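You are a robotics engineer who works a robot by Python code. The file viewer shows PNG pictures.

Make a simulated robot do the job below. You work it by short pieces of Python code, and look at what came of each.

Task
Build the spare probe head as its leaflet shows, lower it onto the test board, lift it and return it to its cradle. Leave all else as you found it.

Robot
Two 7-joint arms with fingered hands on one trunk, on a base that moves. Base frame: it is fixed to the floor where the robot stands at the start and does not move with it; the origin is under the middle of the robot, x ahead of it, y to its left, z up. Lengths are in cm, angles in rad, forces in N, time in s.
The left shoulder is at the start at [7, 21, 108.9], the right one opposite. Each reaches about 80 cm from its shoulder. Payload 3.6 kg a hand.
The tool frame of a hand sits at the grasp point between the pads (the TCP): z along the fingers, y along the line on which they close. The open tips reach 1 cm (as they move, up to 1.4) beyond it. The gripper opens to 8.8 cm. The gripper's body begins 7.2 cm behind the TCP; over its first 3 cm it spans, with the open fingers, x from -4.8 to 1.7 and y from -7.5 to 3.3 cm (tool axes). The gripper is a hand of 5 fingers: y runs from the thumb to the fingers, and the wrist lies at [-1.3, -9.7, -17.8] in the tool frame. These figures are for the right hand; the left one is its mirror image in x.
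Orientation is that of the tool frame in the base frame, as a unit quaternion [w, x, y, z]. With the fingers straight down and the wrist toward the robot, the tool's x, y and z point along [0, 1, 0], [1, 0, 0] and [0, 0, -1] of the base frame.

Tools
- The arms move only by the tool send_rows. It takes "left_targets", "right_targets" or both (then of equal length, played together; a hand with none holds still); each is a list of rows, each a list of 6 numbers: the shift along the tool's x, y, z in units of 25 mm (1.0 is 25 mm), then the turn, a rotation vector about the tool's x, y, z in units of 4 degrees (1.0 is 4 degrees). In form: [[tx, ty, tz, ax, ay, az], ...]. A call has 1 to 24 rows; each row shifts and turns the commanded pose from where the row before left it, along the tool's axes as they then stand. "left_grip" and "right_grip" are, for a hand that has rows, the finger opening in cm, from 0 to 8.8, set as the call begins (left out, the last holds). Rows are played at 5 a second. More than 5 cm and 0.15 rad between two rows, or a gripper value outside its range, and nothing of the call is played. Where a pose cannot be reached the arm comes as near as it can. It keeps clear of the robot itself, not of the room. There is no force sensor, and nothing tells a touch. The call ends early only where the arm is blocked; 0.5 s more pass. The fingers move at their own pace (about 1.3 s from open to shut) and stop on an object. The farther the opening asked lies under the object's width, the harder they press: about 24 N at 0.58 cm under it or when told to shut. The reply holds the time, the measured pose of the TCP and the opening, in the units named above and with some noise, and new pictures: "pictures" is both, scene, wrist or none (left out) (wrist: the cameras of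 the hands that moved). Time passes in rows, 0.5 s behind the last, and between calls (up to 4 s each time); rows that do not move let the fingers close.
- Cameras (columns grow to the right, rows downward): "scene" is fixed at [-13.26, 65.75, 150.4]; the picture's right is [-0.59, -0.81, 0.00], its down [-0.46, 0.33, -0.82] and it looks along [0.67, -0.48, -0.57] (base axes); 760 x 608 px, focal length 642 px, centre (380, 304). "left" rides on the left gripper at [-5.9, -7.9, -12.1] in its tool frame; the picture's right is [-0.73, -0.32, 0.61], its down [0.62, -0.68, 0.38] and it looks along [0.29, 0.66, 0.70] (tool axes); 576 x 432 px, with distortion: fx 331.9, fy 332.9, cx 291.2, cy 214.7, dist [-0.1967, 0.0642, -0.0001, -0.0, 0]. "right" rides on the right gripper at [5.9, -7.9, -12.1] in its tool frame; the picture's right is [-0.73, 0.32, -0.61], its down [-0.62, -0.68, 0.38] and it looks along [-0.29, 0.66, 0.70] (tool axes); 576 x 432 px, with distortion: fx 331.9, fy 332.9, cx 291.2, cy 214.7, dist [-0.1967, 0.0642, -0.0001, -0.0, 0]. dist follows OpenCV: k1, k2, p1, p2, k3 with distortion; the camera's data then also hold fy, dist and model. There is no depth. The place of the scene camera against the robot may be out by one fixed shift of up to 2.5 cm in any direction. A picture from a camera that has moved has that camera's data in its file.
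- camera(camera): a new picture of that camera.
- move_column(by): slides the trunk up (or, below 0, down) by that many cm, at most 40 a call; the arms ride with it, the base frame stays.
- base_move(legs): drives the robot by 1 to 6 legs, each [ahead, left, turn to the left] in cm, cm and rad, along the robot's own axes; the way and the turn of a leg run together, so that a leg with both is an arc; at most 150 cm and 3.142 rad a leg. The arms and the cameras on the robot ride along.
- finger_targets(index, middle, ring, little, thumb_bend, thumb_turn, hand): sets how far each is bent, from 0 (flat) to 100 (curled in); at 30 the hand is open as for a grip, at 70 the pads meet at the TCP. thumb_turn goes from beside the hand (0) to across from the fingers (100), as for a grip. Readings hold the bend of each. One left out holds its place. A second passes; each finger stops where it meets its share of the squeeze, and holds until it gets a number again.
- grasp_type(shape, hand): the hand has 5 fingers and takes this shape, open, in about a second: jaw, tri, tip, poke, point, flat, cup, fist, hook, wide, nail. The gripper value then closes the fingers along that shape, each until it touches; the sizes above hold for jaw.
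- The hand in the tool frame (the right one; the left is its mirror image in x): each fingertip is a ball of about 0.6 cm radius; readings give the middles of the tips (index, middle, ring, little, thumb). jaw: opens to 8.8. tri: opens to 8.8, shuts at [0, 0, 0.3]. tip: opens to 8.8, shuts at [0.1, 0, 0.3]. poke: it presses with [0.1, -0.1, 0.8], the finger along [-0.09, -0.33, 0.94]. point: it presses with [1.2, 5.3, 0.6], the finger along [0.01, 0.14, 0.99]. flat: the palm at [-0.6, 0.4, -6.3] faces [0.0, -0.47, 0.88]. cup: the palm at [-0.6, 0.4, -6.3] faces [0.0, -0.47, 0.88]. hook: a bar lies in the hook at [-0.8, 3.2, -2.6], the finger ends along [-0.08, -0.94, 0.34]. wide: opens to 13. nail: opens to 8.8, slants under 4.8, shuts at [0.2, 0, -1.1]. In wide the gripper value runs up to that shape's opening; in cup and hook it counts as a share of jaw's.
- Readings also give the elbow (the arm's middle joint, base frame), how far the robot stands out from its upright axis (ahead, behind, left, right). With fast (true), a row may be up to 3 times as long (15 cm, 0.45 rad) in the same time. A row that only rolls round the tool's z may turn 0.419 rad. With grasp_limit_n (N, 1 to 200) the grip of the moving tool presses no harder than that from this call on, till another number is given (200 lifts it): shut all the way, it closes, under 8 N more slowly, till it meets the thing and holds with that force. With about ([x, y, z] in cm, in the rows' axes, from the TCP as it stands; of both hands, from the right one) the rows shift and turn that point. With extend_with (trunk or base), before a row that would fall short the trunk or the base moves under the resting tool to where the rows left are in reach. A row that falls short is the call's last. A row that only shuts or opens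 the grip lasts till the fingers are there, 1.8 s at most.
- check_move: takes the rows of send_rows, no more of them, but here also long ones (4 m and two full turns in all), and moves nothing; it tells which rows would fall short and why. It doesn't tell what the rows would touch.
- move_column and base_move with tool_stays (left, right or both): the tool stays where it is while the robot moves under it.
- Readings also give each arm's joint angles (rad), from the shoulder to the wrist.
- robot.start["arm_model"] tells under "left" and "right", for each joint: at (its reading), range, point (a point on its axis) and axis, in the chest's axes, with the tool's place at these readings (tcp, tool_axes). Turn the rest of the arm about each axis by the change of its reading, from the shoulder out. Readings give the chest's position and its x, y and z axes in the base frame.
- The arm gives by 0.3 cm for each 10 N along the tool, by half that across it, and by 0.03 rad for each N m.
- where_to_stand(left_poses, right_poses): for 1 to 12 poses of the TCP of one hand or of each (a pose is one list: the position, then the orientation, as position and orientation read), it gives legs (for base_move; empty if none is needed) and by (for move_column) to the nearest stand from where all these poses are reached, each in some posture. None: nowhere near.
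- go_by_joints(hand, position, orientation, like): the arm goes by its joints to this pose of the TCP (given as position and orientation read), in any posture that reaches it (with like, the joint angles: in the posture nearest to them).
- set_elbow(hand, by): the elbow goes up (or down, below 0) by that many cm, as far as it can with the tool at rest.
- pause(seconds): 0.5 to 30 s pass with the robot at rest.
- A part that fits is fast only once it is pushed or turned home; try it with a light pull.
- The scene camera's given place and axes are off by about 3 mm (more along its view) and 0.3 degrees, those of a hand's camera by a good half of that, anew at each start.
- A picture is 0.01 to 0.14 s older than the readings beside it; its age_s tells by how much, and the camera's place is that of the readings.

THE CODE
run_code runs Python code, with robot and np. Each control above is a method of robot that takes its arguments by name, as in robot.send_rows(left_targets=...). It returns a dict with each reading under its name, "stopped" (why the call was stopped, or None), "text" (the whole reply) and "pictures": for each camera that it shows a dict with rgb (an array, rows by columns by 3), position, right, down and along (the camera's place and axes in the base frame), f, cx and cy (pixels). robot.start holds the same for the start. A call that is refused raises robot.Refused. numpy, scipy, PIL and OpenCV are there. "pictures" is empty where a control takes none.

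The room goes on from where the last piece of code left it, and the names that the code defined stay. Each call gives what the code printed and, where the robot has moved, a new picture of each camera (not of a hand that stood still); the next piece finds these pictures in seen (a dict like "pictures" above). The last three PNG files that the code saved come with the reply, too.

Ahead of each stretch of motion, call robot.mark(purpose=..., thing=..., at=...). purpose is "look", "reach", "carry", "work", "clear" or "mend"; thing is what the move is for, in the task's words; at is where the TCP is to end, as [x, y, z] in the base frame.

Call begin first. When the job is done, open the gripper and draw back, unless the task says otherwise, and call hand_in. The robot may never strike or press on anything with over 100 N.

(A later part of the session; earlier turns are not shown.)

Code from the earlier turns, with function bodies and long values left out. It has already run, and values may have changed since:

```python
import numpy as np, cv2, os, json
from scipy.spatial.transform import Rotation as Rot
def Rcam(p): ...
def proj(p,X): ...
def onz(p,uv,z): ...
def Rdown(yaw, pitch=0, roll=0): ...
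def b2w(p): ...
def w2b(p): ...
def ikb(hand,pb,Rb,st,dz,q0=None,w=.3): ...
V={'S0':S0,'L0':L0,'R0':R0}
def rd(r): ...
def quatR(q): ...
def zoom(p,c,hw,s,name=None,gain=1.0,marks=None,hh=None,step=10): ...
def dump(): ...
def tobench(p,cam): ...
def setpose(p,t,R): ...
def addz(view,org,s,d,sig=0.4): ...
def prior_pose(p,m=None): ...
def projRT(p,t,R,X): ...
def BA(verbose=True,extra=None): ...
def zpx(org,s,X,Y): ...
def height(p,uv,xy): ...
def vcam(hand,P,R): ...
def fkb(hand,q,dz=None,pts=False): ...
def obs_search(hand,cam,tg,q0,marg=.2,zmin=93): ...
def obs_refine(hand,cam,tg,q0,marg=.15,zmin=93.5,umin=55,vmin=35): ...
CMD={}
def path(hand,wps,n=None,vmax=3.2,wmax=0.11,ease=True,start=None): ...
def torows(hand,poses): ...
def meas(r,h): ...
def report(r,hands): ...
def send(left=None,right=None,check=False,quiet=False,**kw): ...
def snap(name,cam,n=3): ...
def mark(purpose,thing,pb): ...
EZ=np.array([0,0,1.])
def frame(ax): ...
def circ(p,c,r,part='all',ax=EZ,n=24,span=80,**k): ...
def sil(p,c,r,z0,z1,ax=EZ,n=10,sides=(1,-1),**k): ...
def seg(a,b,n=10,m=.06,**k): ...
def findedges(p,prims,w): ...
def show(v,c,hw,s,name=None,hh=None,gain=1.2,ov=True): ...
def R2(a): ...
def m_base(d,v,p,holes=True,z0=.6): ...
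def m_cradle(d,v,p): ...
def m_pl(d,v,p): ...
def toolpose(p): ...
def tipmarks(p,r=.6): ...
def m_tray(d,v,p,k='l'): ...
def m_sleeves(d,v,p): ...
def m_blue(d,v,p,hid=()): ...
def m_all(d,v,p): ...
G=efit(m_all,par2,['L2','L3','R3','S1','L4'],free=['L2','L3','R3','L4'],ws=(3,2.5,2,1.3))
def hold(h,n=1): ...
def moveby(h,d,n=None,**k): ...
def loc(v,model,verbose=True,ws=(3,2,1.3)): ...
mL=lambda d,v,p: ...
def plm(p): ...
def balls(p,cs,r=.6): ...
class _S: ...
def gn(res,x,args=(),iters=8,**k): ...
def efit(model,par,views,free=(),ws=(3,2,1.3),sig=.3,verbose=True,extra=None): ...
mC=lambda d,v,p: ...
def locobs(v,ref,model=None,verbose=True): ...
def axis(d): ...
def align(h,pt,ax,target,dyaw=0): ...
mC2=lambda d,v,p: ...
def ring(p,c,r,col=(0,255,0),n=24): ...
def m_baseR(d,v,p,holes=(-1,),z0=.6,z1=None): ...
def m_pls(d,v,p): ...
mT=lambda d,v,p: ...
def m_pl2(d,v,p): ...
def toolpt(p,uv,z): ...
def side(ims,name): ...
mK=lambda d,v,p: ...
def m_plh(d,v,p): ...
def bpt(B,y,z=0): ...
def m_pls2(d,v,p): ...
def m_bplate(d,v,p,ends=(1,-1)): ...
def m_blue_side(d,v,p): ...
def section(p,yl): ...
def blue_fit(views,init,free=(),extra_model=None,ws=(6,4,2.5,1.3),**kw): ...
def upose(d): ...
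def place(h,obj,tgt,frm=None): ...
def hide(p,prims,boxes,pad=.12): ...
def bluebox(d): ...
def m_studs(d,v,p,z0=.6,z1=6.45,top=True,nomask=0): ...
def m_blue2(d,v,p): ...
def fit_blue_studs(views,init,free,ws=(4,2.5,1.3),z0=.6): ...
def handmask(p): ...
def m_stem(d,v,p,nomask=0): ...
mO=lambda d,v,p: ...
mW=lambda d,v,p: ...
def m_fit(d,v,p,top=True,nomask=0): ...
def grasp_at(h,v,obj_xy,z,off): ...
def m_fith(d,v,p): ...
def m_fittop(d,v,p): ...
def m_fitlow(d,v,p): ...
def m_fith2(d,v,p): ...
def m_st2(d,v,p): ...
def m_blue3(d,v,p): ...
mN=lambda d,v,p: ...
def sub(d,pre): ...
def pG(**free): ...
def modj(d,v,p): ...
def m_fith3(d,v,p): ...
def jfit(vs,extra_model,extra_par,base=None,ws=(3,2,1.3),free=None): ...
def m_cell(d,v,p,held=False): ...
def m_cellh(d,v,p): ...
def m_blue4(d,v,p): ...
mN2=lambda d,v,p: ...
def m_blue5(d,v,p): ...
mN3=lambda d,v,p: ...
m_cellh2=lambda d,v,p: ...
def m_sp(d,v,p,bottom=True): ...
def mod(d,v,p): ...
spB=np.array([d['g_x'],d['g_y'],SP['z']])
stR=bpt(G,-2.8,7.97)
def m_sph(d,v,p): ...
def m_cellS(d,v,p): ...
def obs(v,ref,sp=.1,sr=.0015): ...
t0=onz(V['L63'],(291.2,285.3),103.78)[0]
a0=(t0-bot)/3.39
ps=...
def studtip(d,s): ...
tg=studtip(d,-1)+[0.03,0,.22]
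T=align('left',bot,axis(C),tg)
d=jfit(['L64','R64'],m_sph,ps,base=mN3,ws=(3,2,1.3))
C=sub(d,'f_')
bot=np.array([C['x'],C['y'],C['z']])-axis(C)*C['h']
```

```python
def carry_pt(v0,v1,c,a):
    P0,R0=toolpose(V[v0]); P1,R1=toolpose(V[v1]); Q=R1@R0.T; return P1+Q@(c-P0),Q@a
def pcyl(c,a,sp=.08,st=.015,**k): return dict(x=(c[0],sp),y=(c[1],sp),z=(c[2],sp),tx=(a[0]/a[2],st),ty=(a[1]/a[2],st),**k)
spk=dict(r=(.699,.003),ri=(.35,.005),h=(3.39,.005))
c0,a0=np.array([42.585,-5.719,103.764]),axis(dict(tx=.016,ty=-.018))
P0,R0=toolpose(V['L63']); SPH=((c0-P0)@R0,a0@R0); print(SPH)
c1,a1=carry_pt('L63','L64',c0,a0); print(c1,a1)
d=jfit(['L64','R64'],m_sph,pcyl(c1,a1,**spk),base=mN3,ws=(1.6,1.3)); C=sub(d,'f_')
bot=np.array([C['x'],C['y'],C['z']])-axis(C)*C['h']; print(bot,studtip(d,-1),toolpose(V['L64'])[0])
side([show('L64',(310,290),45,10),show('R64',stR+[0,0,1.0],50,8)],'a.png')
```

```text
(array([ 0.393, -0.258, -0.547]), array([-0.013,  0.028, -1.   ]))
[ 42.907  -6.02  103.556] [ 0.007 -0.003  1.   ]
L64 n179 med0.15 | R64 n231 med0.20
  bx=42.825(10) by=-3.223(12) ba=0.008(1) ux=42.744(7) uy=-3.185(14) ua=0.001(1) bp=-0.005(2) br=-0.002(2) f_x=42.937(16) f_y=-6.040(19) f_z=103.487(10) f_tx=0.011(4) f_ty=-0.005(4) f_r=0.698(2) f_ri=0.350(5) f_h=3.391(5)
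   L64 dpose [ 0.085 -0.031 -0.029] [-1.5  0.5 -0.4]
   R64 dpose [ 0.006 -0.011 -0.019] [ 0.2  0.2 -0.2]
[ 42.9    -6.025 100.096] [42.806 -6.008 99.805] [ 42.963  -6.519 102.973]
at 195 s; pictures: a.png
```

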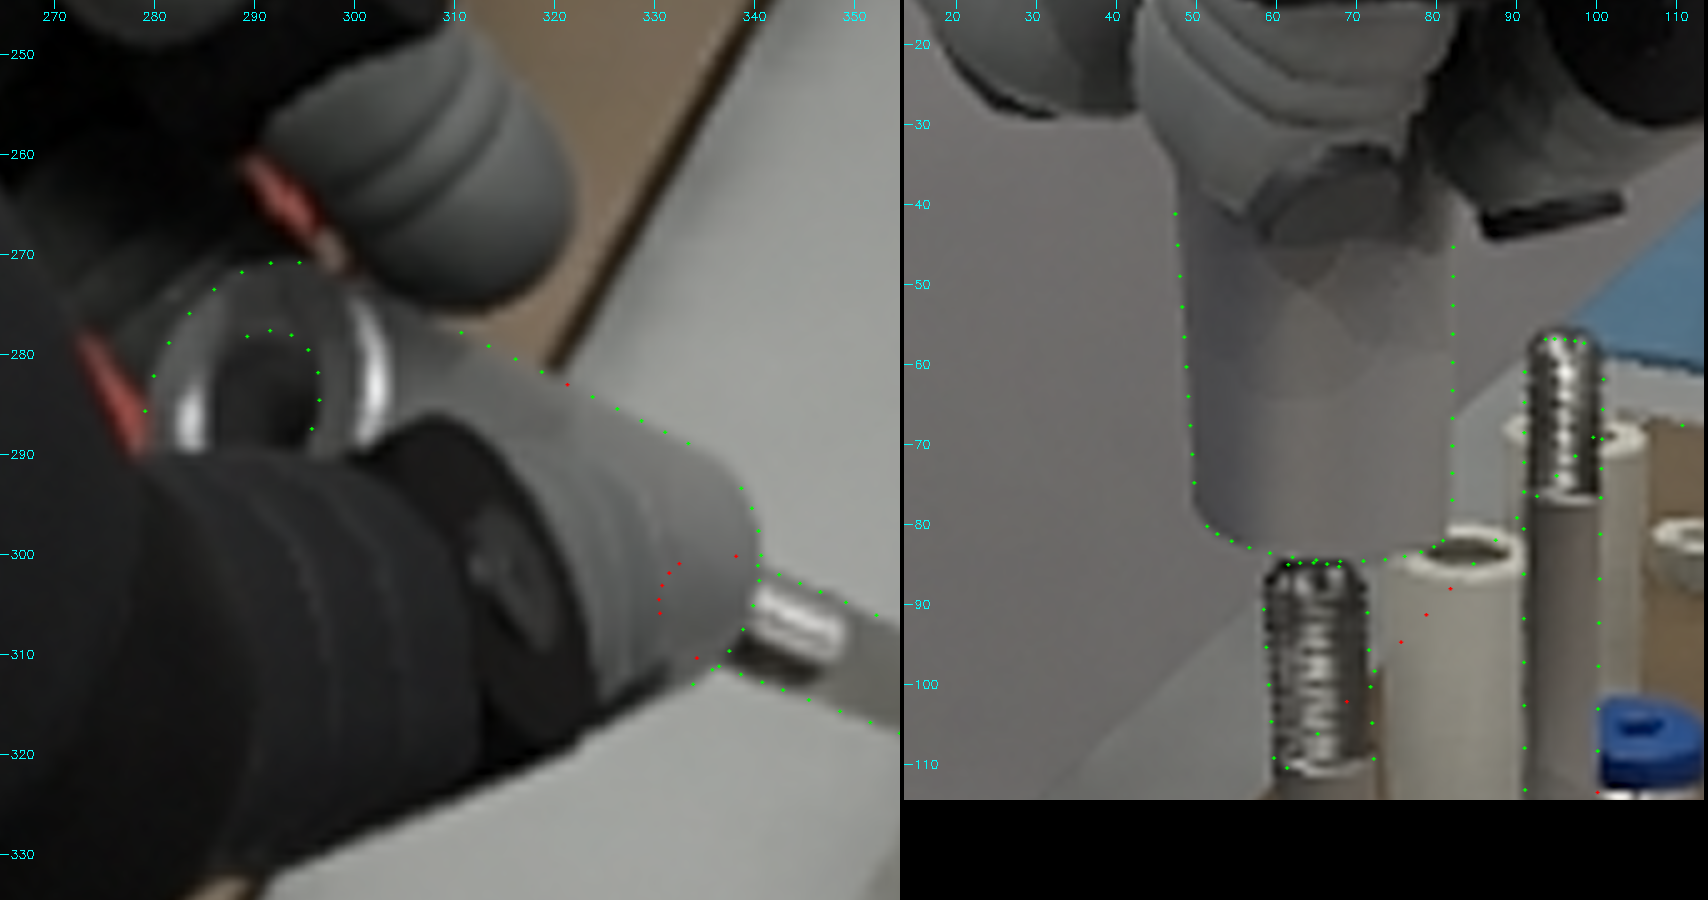

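```python
P=CMD['left'][0]+[-.11,.015,0]; R=CMD['left'][1]
mark('carry','first spacer onto the right stud',P-[0,0,7.0])
send(left=[(P+[0,0,dz],R) for dz in (-.1,-.35,-.7,-1.2,-1.8)])
snap('L65','left'); snap('R65','right'); obs('R65','R64',.05); loc('L65',mN3)
c1,a1=carry_pt('L63','L65',c0,a0)
side([zoom(V['L65'],(310,290),45,10,gain=1.2,marks=[proj(V['L65'],c1)]),show('R65',stR+[0,0,0],50,8)],'a.png')
```

```text
left cmd [ 42.872  -6.56  101.1  ] err [-0.195  0.028  0.13 ] rot mrad [-1.  5. -1.] w 0.55 mg 0.38 j6 chest z 124.91
L65 n126 med0.15
   L65 dpose [0.083 0.069 0.06 ] [-1.   2.2 -0.5]
   tool [ 42.84   -6.587 101.231] -cmd [-0.032 -0.027  0.131] [-2.   6.  -1.6]
at 196 s; pictures: scene, left, a.png
```

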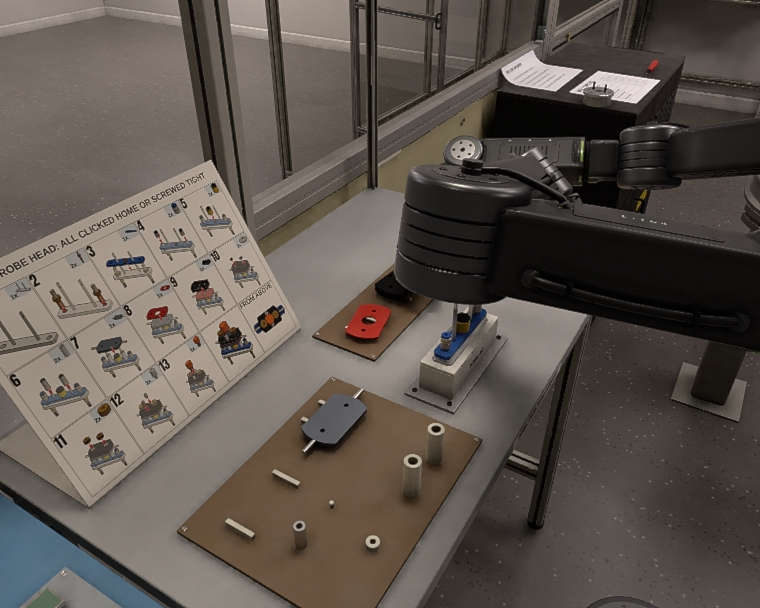

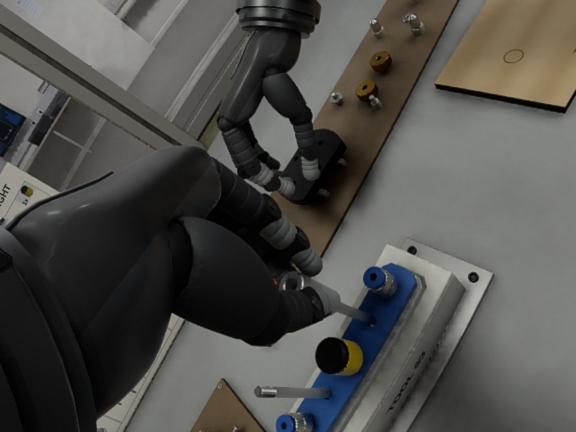

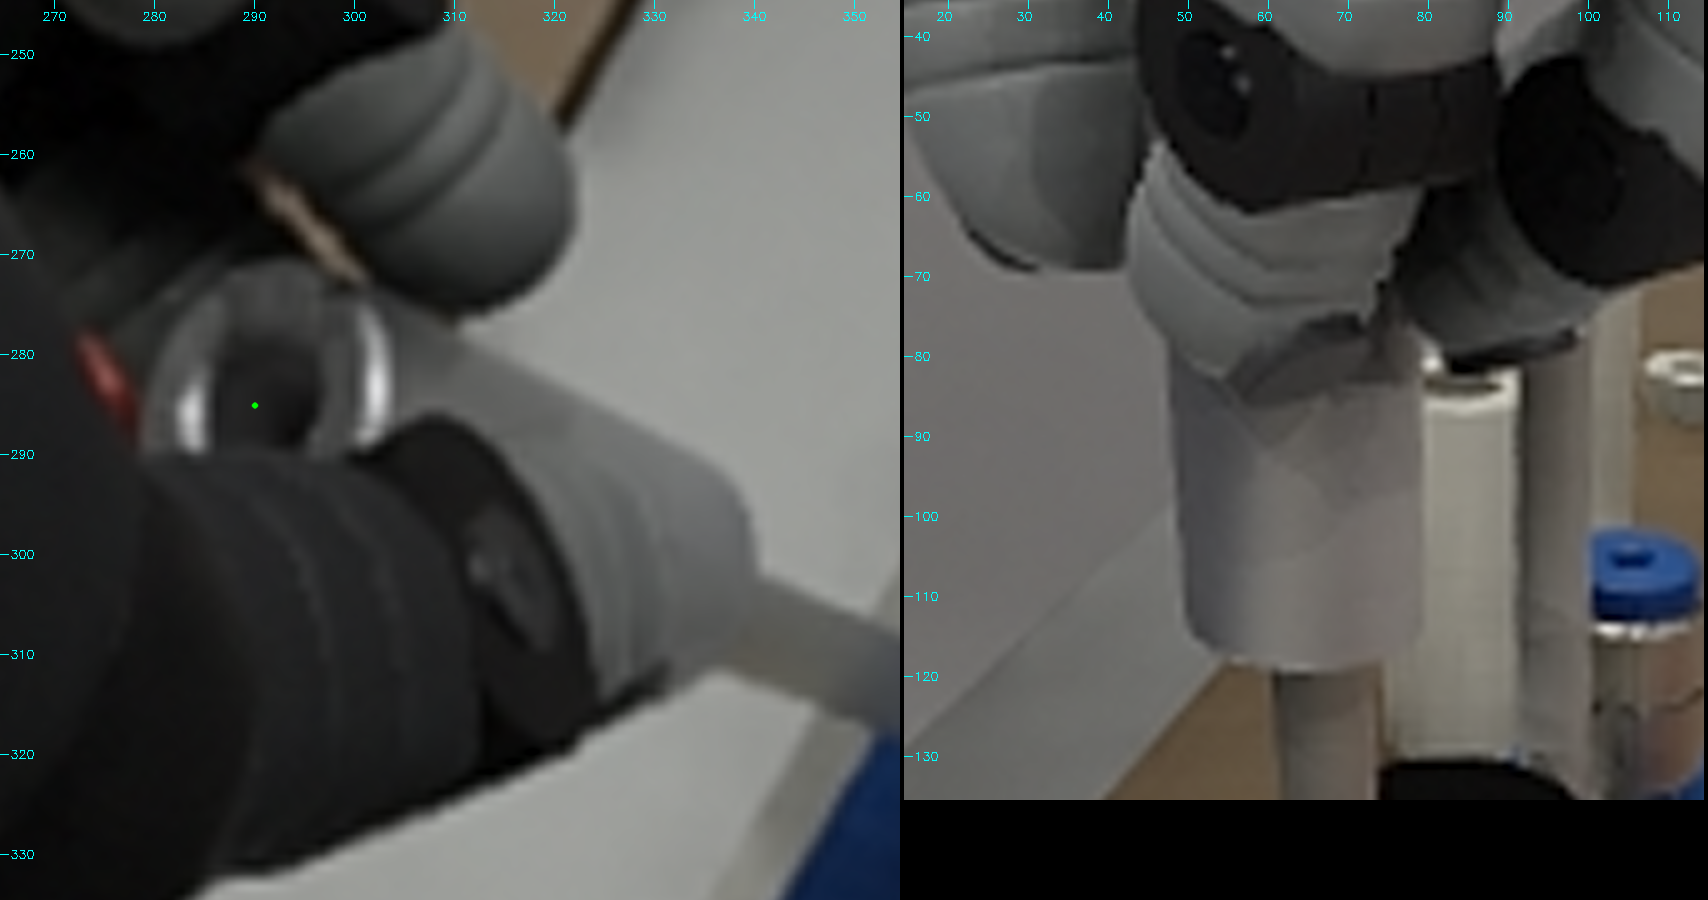

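```python
P,R=CMD['left']; ax0=np.array([42.85,-6.02,0]); rows=[]
zs=[100.3,99.2,98.1,97.1,96.4,96.0,95.8]
for i,z in enumerate(zs):
    Q=R2(np.radians(7)*min(1,(i+1)/4)); p=ax0+Q@(P+[.05,.02,0]-ax0); p[2]=z; rows.append((p,Q@R))
mark('carry','first spacer onto the right stud',rows[-1][0])
send(left=rows)
snap('L66','left'); snap('R66','right'); obs('R66','R64',.05); loc('L66',mN3)
c1,a1=carry_pt('L63','L66',c0,a0); print(c1)
side([zoom(V['L66'],(310,290),60,7,gain=1.2,marks=[proj(V['L66'],c1)]),show('R66',(42.84,-6,95),60,7,ov=False)],'a.png')
```

```text
left cmd [42.984 -6.527 95.8  ] err [ 0.019 -0.054  0.07 ] rot mrad [-2. -1. -5.] w 0.6 mg 0.33 j6 chest z 124.99
L66 n100 med0.15
   L66 dpose [ 0.    -0.063  0.1  ] [-1.1  2.3 -0.2]
   tool [42.973 -6.617 95.983] -cmd [-0.011 -0.09   0.183] [-2.3  1.4 -4.9]
[42.867 -6.148 96.52 ]
at 198 s; pictures: scene, left, a.png
```

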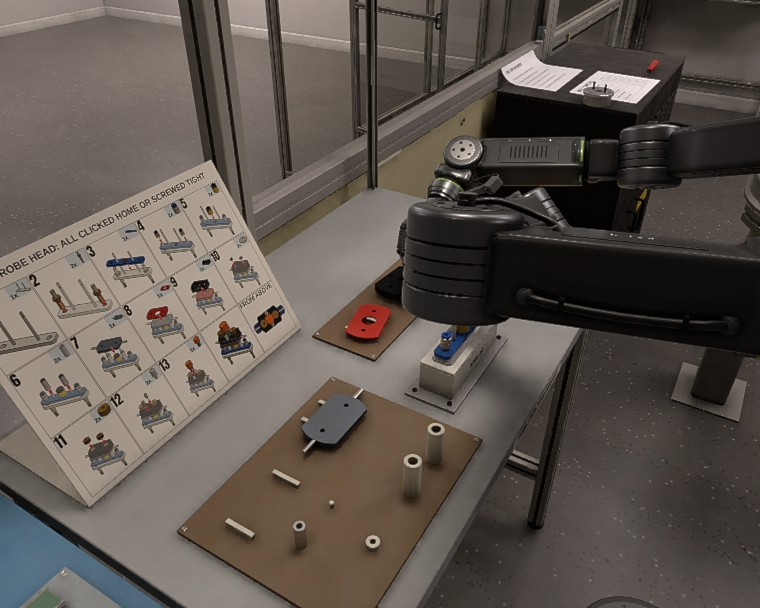

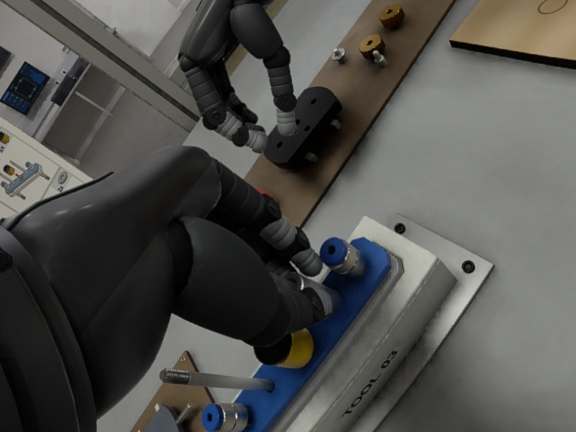

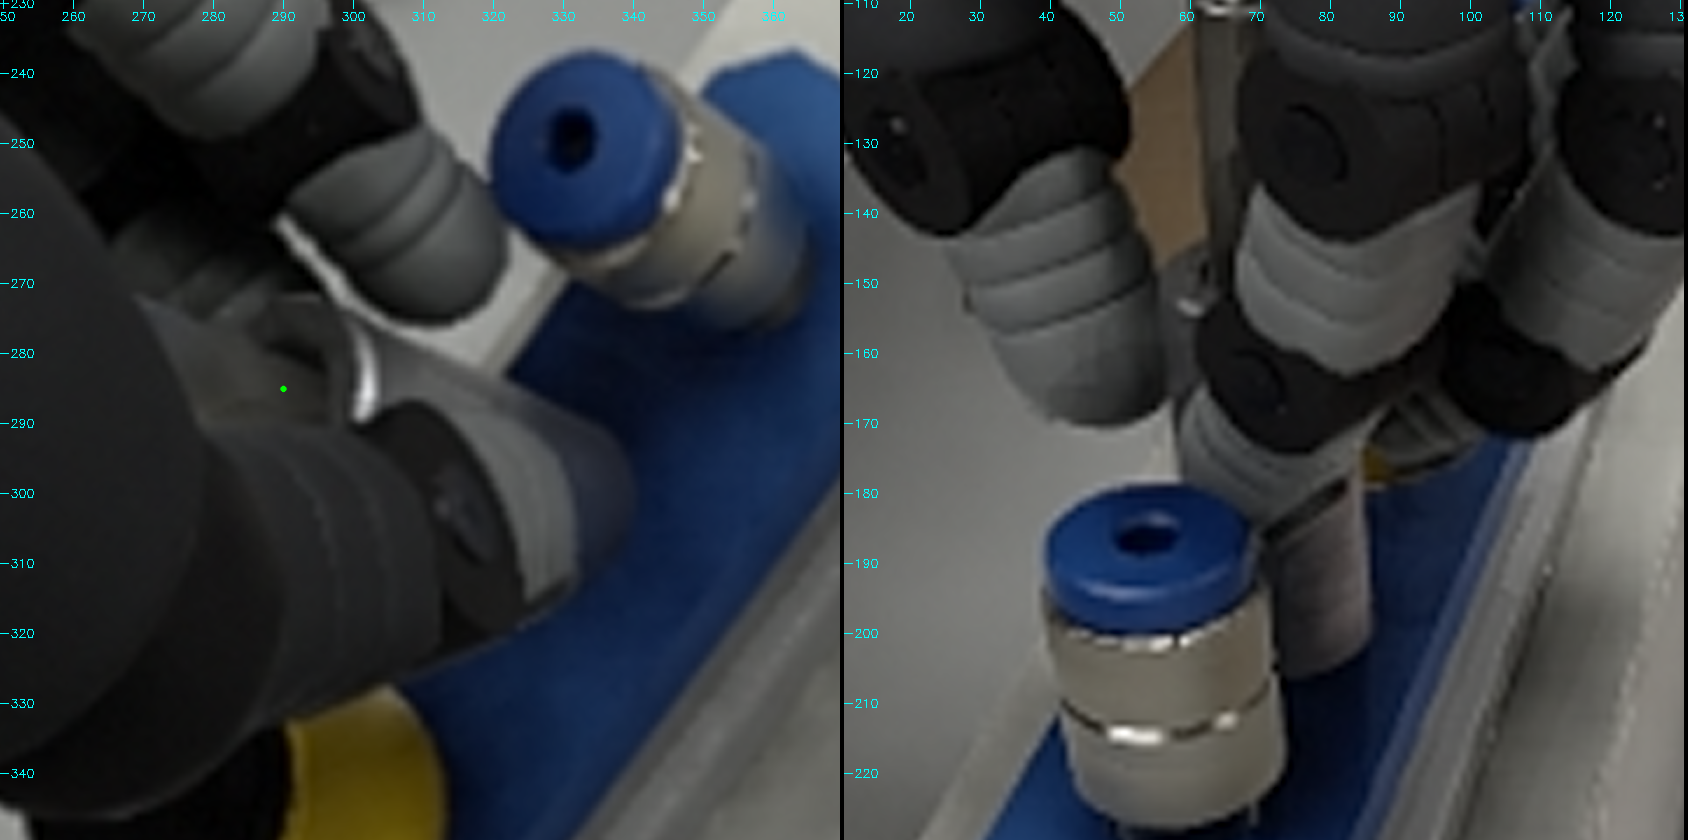

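```python
P,R=CMD['left']; Rs=Rdown(-17)
H=np.r_[spB[:2],91.6]-Rs@[.17,0,0]+[.04,-.1,0]
mark('reach','second spacer',H)
P1=P+[-.1,.15,.9]
rows=[(P+[0,.05,.1],R),(P1,R)]+path('left',[P1+[0,0,3.2],P1+[0,1.0,5.0],(np.array([43.2,8,101.5]),Rs),(np.array([43.8,30,95.5]),Rs),(H,Rs)],start=(P1,R),n=21)
print(np.array([r[0] for r in rows])[:9])
send(left=rows,left_grip=2.4)
snap('L67','left'); snap('S67','scene'); snap('R67','right'); obs('R67','R64')
par={k:(x,0) for k,x in G.items()}; par.update({'f_'+k:v for k,v in pcyl(spB,EZ,.03,0,**spk).items()})
V['L67']['mask']=handmask(V['L67'])
d=efit(lambda d,v,p:(mW(d,v,p) if p['cam']=='left' else [])+m_sp(sub(d,'f_'),v,p),par,['L67','S67'],free=['L67'],ws=(4,2.5,1.3)); SP=sub(d,'f_')
P,R=toolpose(V['L67']); print(P,(np.array([SP['x'],SP['y'],SP['z']])-P)@R)
side([show('L67',spB-[0,0,1.5],40,9),show('S67',spB-[0,0,1.5],22,14),show('R67',(42.8,-5,95),70,5)],'a.png')
```

```text
[[ 42.984  -6.477  95.9  ]
 [ 42.884  -6.377  96.7  ]
 [ 42.884  -6.377  97.942]
 [ 42.884  -6.377  99.424]
 [ 42.884  -5.876 101.298]
 [ 42.89   -4.516 101.698]
 [ 42.922  -2.587 101.683]
 [ 42.981  -0.089 101.655]
 [ 43.059   2.811 101.61 ]]
left cmd [43.89  34.424 91.6  ] err [-0.133 -0.082 -0.05 ] rot mrad [-4.  0. -0.] w 2.3 mg 0.43 j3 chest z 124.98
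L67 n60 med0.11 | S67 n55 med0.16
  f_x=43.902(12) f_y=34.696(11) f_z=90.039(19) f_r=0.696(2) f_ri=0.353(4) f_h=3.389(5)
   L67 dpose [ 0.112 -0.105  0.014] [-1.1  1.1 -1.2]
[43.943 34.414 91.375] [ 0.263 -0.124  1.335]
at 204 s; pictures: scene, left, a.png
```

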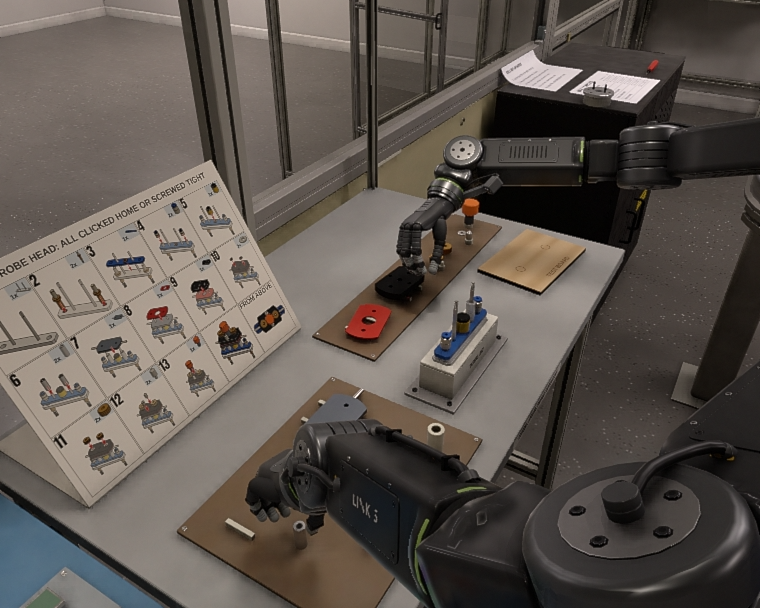

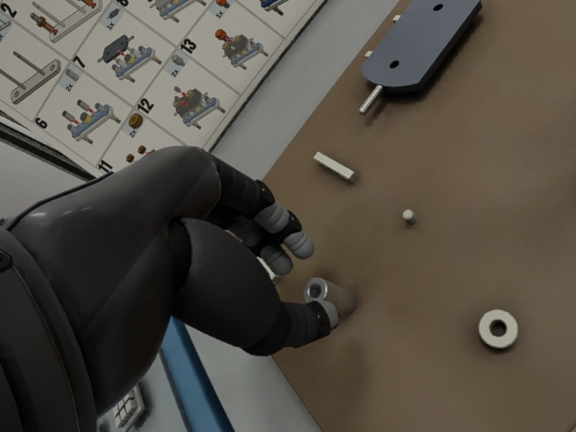

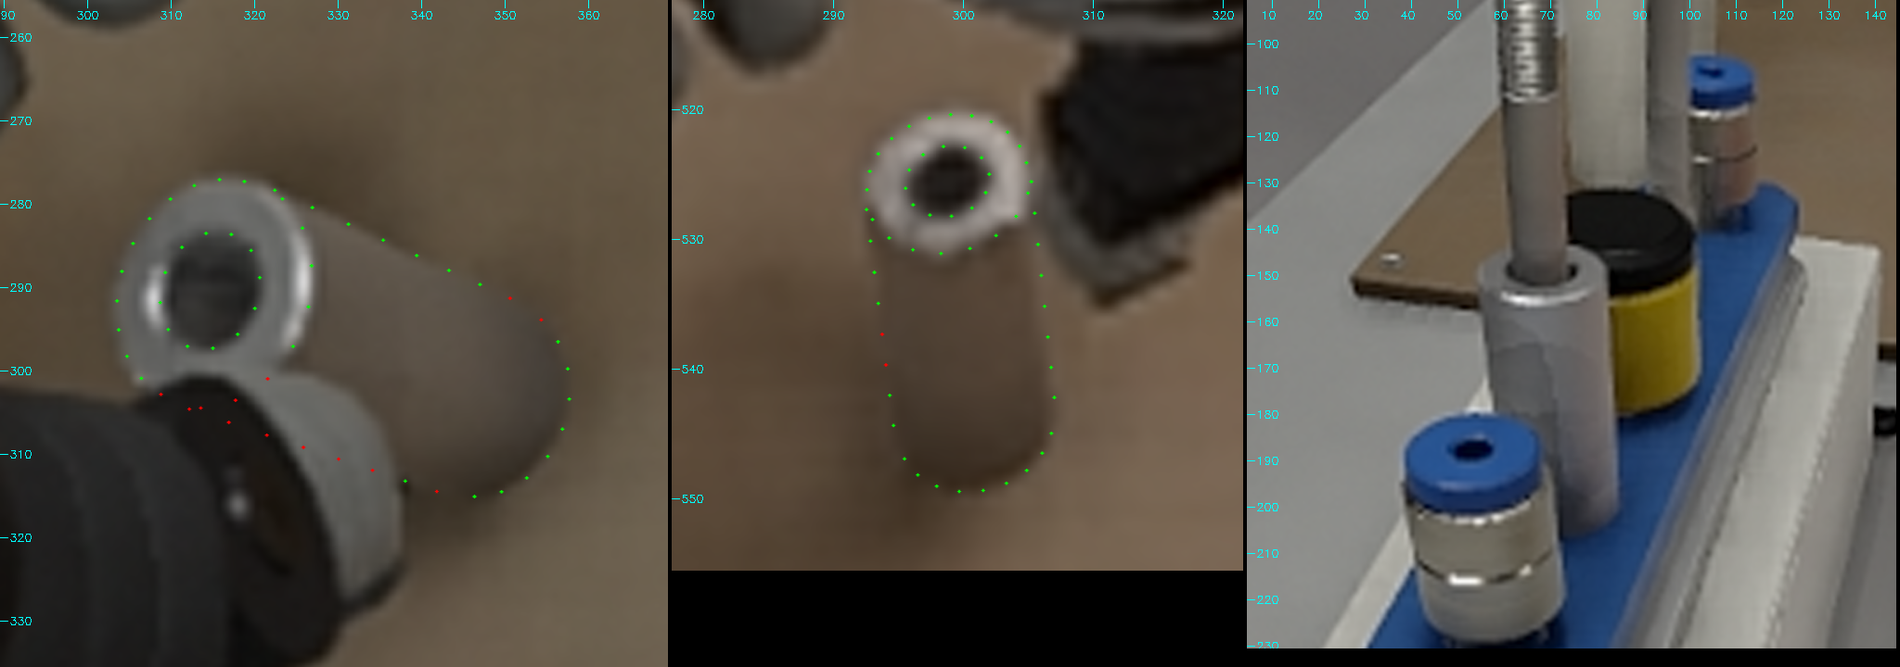

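```python
Pg=CMD['left'][0].copy(); Pg[2]=89.8; Pg[1]+=.03
mark('reach','second spacer',Pg)
send(left=path('left',[Pg],n=3),quiet=True)
send(left=hold('left',3),left_grip=.7,grasp_limit_n=9)
stL=bpt(G,2.8,7.97)
H=stL+[0.03,-.05,.45+3.0]-Rs@[.39,-.26,0]
mark('carry','second spacer onto the left stud',H)
rows=path('left',[Pg+[0,0,2.8],np.array([43.6,26,98.5]),np.array([43.1,9,103.8]),H+[0,1.5,.6],H],n=20)
send(left=rows)
snap('L68','left'); snap('R68','right'); obs('R68','R64'); loc('R68',mN3,False); loc('L68',mN3,ws=(4,2.5,1.3))
c1,a1=carry_pt('L63','L68',c0,a0)
side([zoom(V['L68'],(310,290),45,10,gain=1.2,marks=[proj(V['L68'],c1)]),show('R68',stL+[0,0,1.5],40,10)],'a.png')
```

```text
left cmd [43.89  34.454 89.8  ] err [-0.186 -0.188 -0.15 ] rot mrad [-7.  1. -0.] w 0.84 mg 0.43 j3 chest z 124.98
left cmd [ 42.957  -0.914 103.25 ] err [-0.096  0.003  0.01 ] rot mrad [-4.  3. -0.] w 0.85 mg 0.26 j6 chest z 124.81
L68 n176 med0.19
   L68 dpose [0.131 0.083 0.026] [-2.8  1.  -1.6]
   tool [ 42.969  -0.905 103.154] -cmd [ 0.012  0.009 -0.096] [-6.9  2.2 -0. ]
at 212 s; pictures: scene, left, a.png
```

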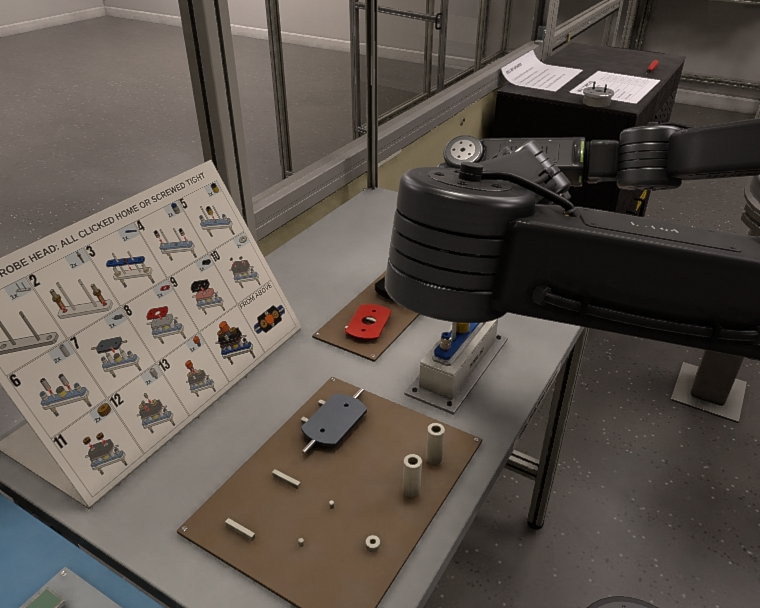

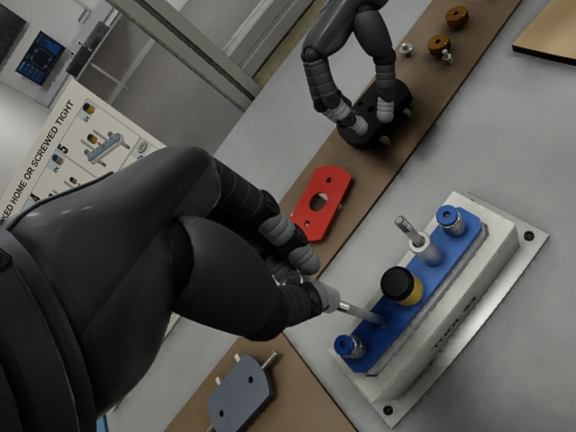

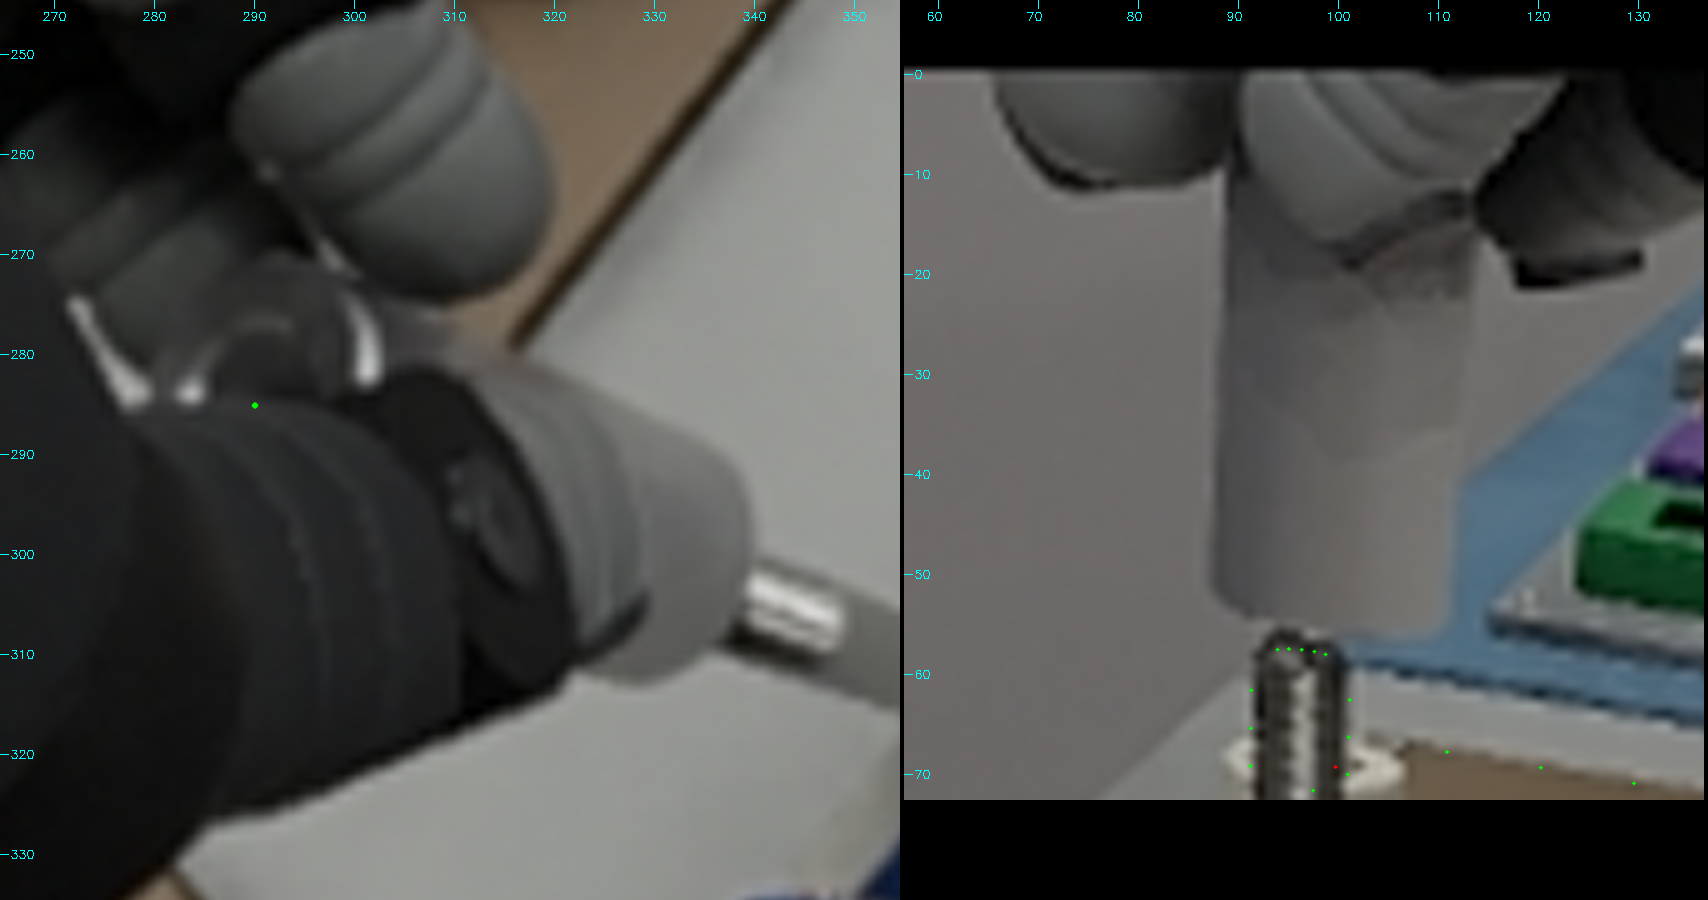

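```python
def m_sph2(d,v,p):
    c=np.array([d['x'],d['y'],d['z']]); a=axis(d); k=dict(nomask=1)
    if p['cam']=='left':
        return [circ(p,c-a*.03,d['r']-.02,(100,170),ax=a,n=6,wt=.5,**k),sil(p,c,d['r'],-d['h']+.2,-1.3,ax=a,n=10,sides=(1,),**k),circ(p,c-a*(d['h']-.02),d['r']-.02,(-75,70),ax=a,n=14,**k),circ(p,c-a*.04,d['r'],(10,60),ax=a,n=5,wt=.5,**k)]
    return [sil(p,c,d['r'],-d['h']+.2,-1.4,ax=a,n=10,gmin=1.2,**k),circ(p,c-a*(d['h']-.02),d['r']-.02,'front',ax=a,n=14,span=70,gmin=1.2,**k)]
d=jfit(['L68','R68'],m_sph2,pcyl(c1+[.12,0,-.05],a1,.15,.03,**spk),base=mN3,ws=(3,2,1.3)); C=sub(d,'f_')
bot=np.array([C['x'],C['y'],C['z']])-axis(C)*C['h']; print(bot,studtip(d,1),toolpose(V['L68'])[0])
side([show('L68',(310,290),45,10),show('R68',stL+[0,0,1.0],40,10)],'a.png')
```

```text
L68 n209 med0.16 | R68 n218 med0.20
  bx=42.829(11) by=-3.227(11) ba=0.009(1) ux=42.743(7) uy=-3.178(8) ua=0.003(1) bp=-0.004(2) br=0.000(2) f_x=43.045(19) f_y=-0.419(21) f_z=103.472(11) f_tx=0.033(5) f_ty=-0.003(5) f_r=0.698(2) f_ri=0.350(5) f_h=3.391(5)
   L68 dpose [0.098 0.058 0.002] [-2.1  0.  -1.6]
   R68 dpose [0.005 0.02  0.046] [-0.8 -0.1  0.4]
[ 42.931  -0.408 100.084] [42.769 -0.429 99.801] [ 42.948  -0.922 103.141]
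at 212 s; pictures: a.png
```

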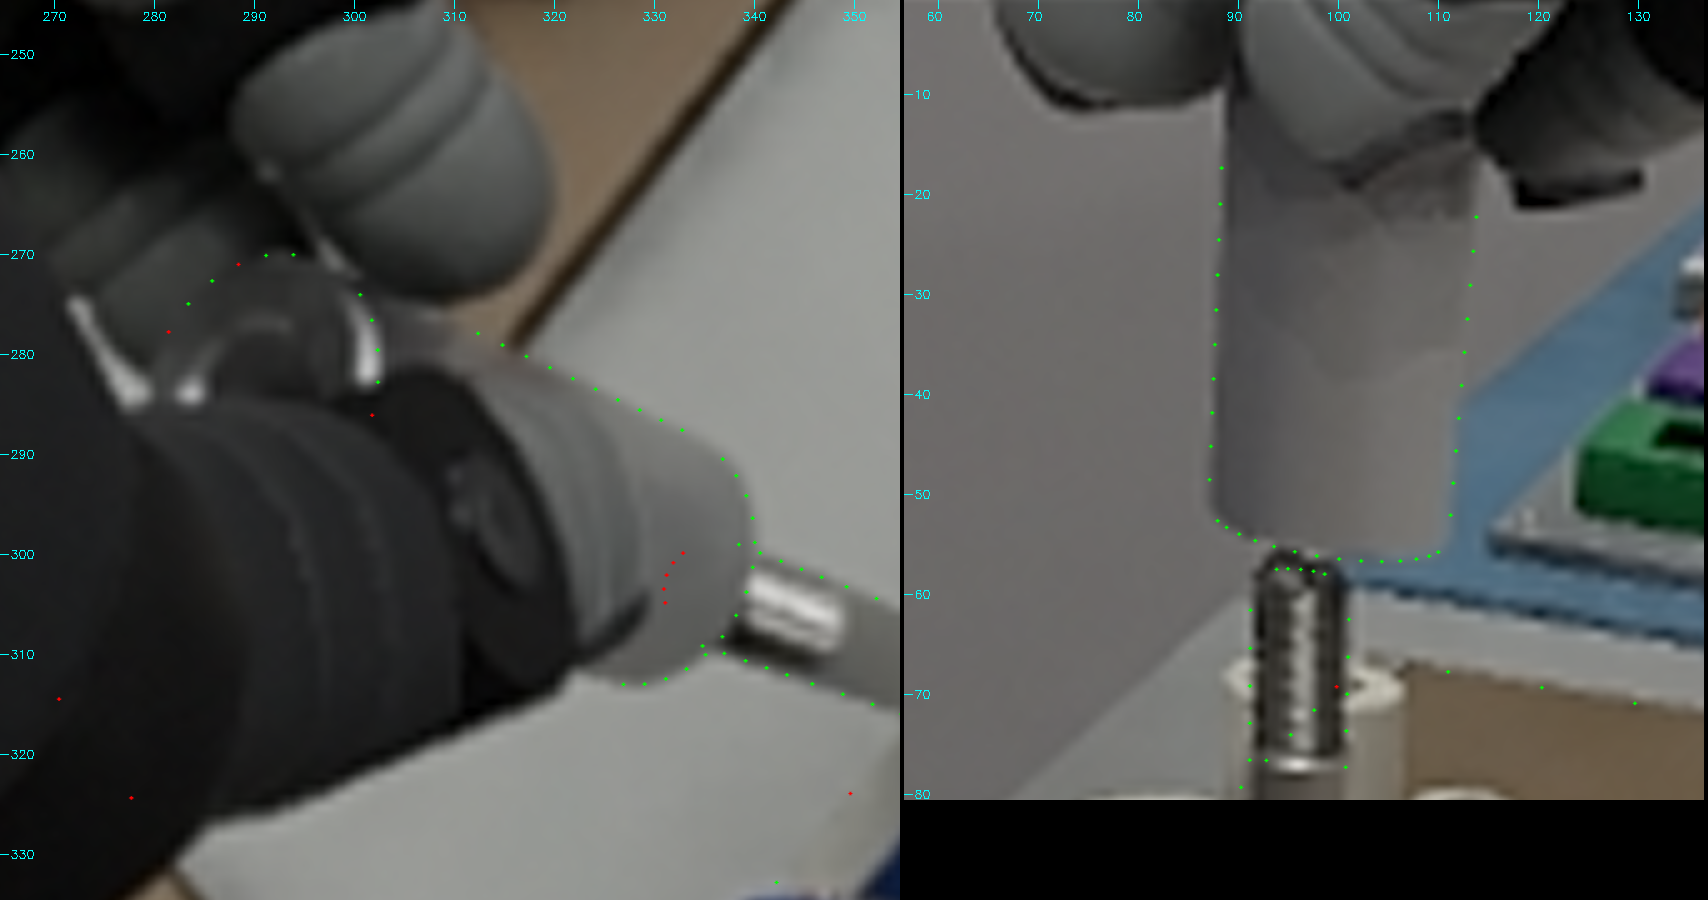

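```python
c0=np.array([C['x'],C['y'],C['z']]); a0=axis(C)
tg=studtip(d,1)+[0,0,.22]
P,R=align('left',bot,axis(dict(tx=C['tx']+.004,ty=C['ty'])),tg); print(P)
mark('carry','second spacer onto the left stud',P-[0,0,7.0])
send(left=[(P+[0,0,dz],R) for dz in (0,0,-.25,-.6,-1.1,-1.7)])
snap('L69','left'); snap('R69','right'); obs('R69','R68',.05); loc('L69',mN3)
c1,a1=carry_pt('L68','L69',c0,a0); print(c1,a1)
side([zoom(V['L69'],(310,290),45,10,gain=1.2,marks=[proj(V['L69'],c1)]),show('R69',stL+[0,0,0],40,10)],'a.png')
```

```text
[ 42.676  -0.925 103.187]
left cmd [ 42.676  -0.925 101.487] err [ 0.013 -0.034 -0.087] rot mrad [-2.  2. -0.] w 0.84 mg 0.25 j6 chest z 124.81
L69 n161 med0.20
   L69 dpose [0.127 0.07  0.15 ] [-1.8  2.6 -0.4]
   tool [ 42.721  -0.952 101.465] -cmd [ 0.045 -0.027 -0.022] [-5.7 -1.1 -0.3]
[ 42.804  -0.449 101.799] [-0.006 -0.001  1.   ]
at 214 s; pictures: scene, left, a.png
```

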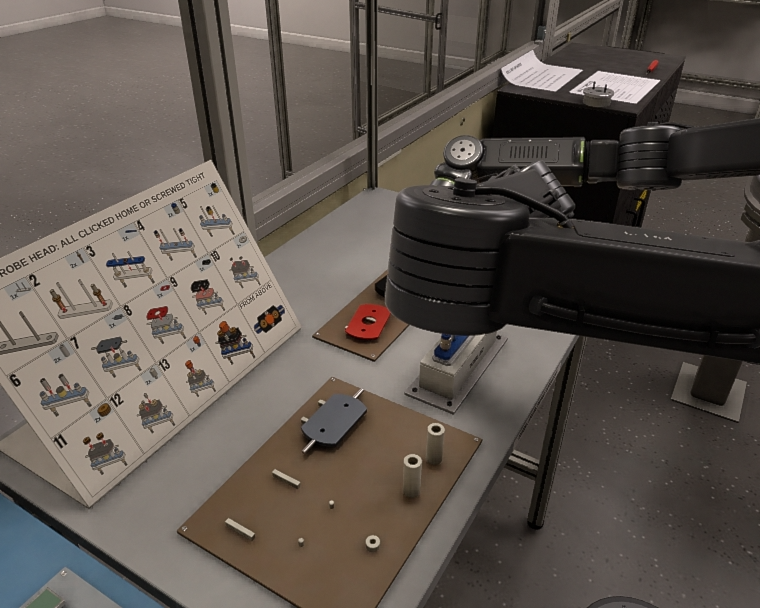

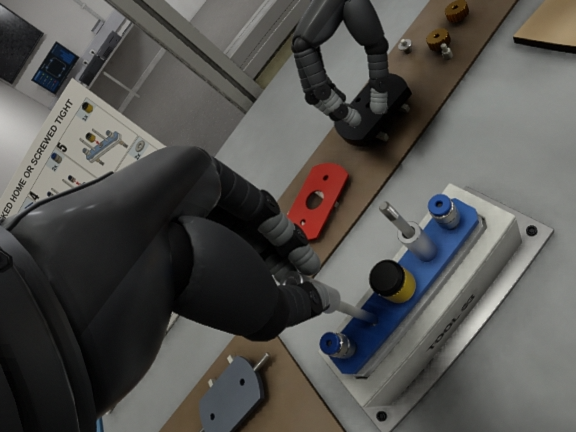

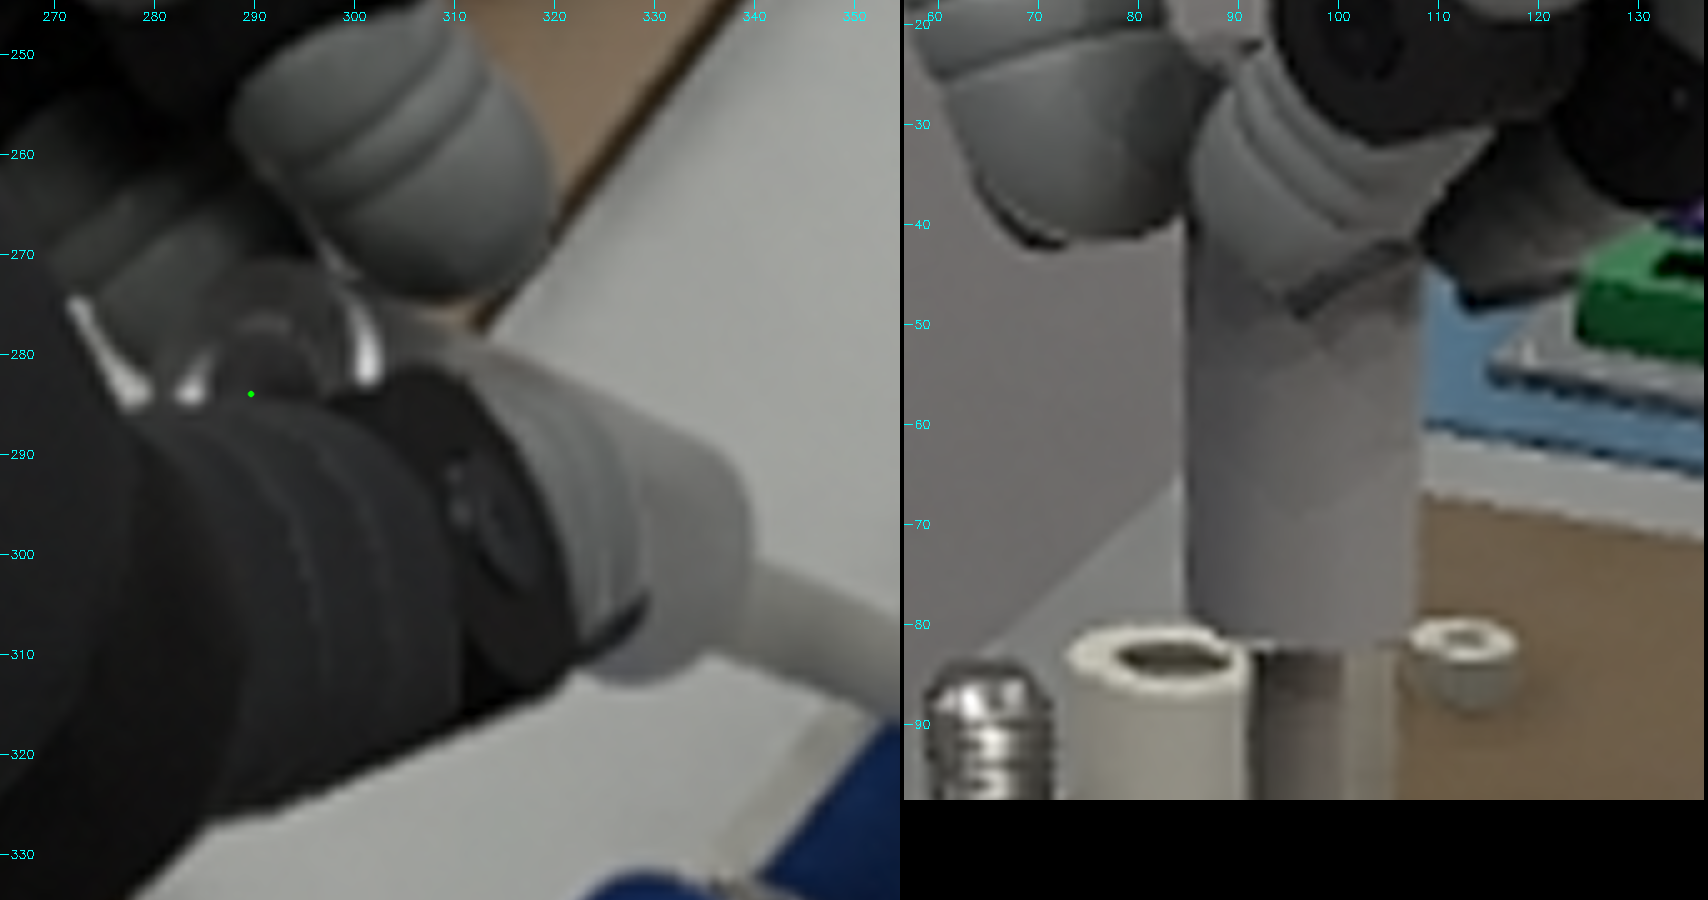

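```python
P,R=CMD['left']
rows=[(np.array([P[0]+.01,P[1]+.02,z]),R) for z in (100.7,99.6,98.5,97.5,96.7,96.25,96.02)]
mark('carry','second spacer onto the left stud',rows[-1][0])
send(left=rows)
snap('L70','left'); snap('R70','right'); obs('R70','R68',.05); loc('L70',mN3)
c1,a1=carry_pt('L68','L70',c0,a0); print(c1,a1)
side([zoom(V['L70'],(310,290),60,7,gain=1.2,marks=[proj(V['L70'],c1)]),show('R70',(42.84,-1,95),60,7,ov=False)],'a.png')
gc=np.array([51.33,17.46,88.16])
side([show('L62',gc,85,4,ov=False,gain=1.5),show('R62',gc,45,8,ov=False,gain=1.5),show('S63',gc,45,8,ov=False,gain=1.5)],'b.png')
```

```text
left cmd [42.686 -0.905 96.02 ] err [-0.018  0.052  0.13 ] rot mrad [-2.  2. -0.] w 0.84 mg 0.29 j6 chest z 124.78
L70 n120 med0.15
   L70 dpose [0.067 0.132 0.068] [-0.9  1.1  0.2]
   tool [42.722 -0.884 96.083] -cmd [0.036 0.021 0.063] [-5.5  0.  -0. ]
[42.806 -0.381 96.417] [-0.005 -0.001  1.   ]
at 215 s; pictures: scene, left, a.png, b.png
```

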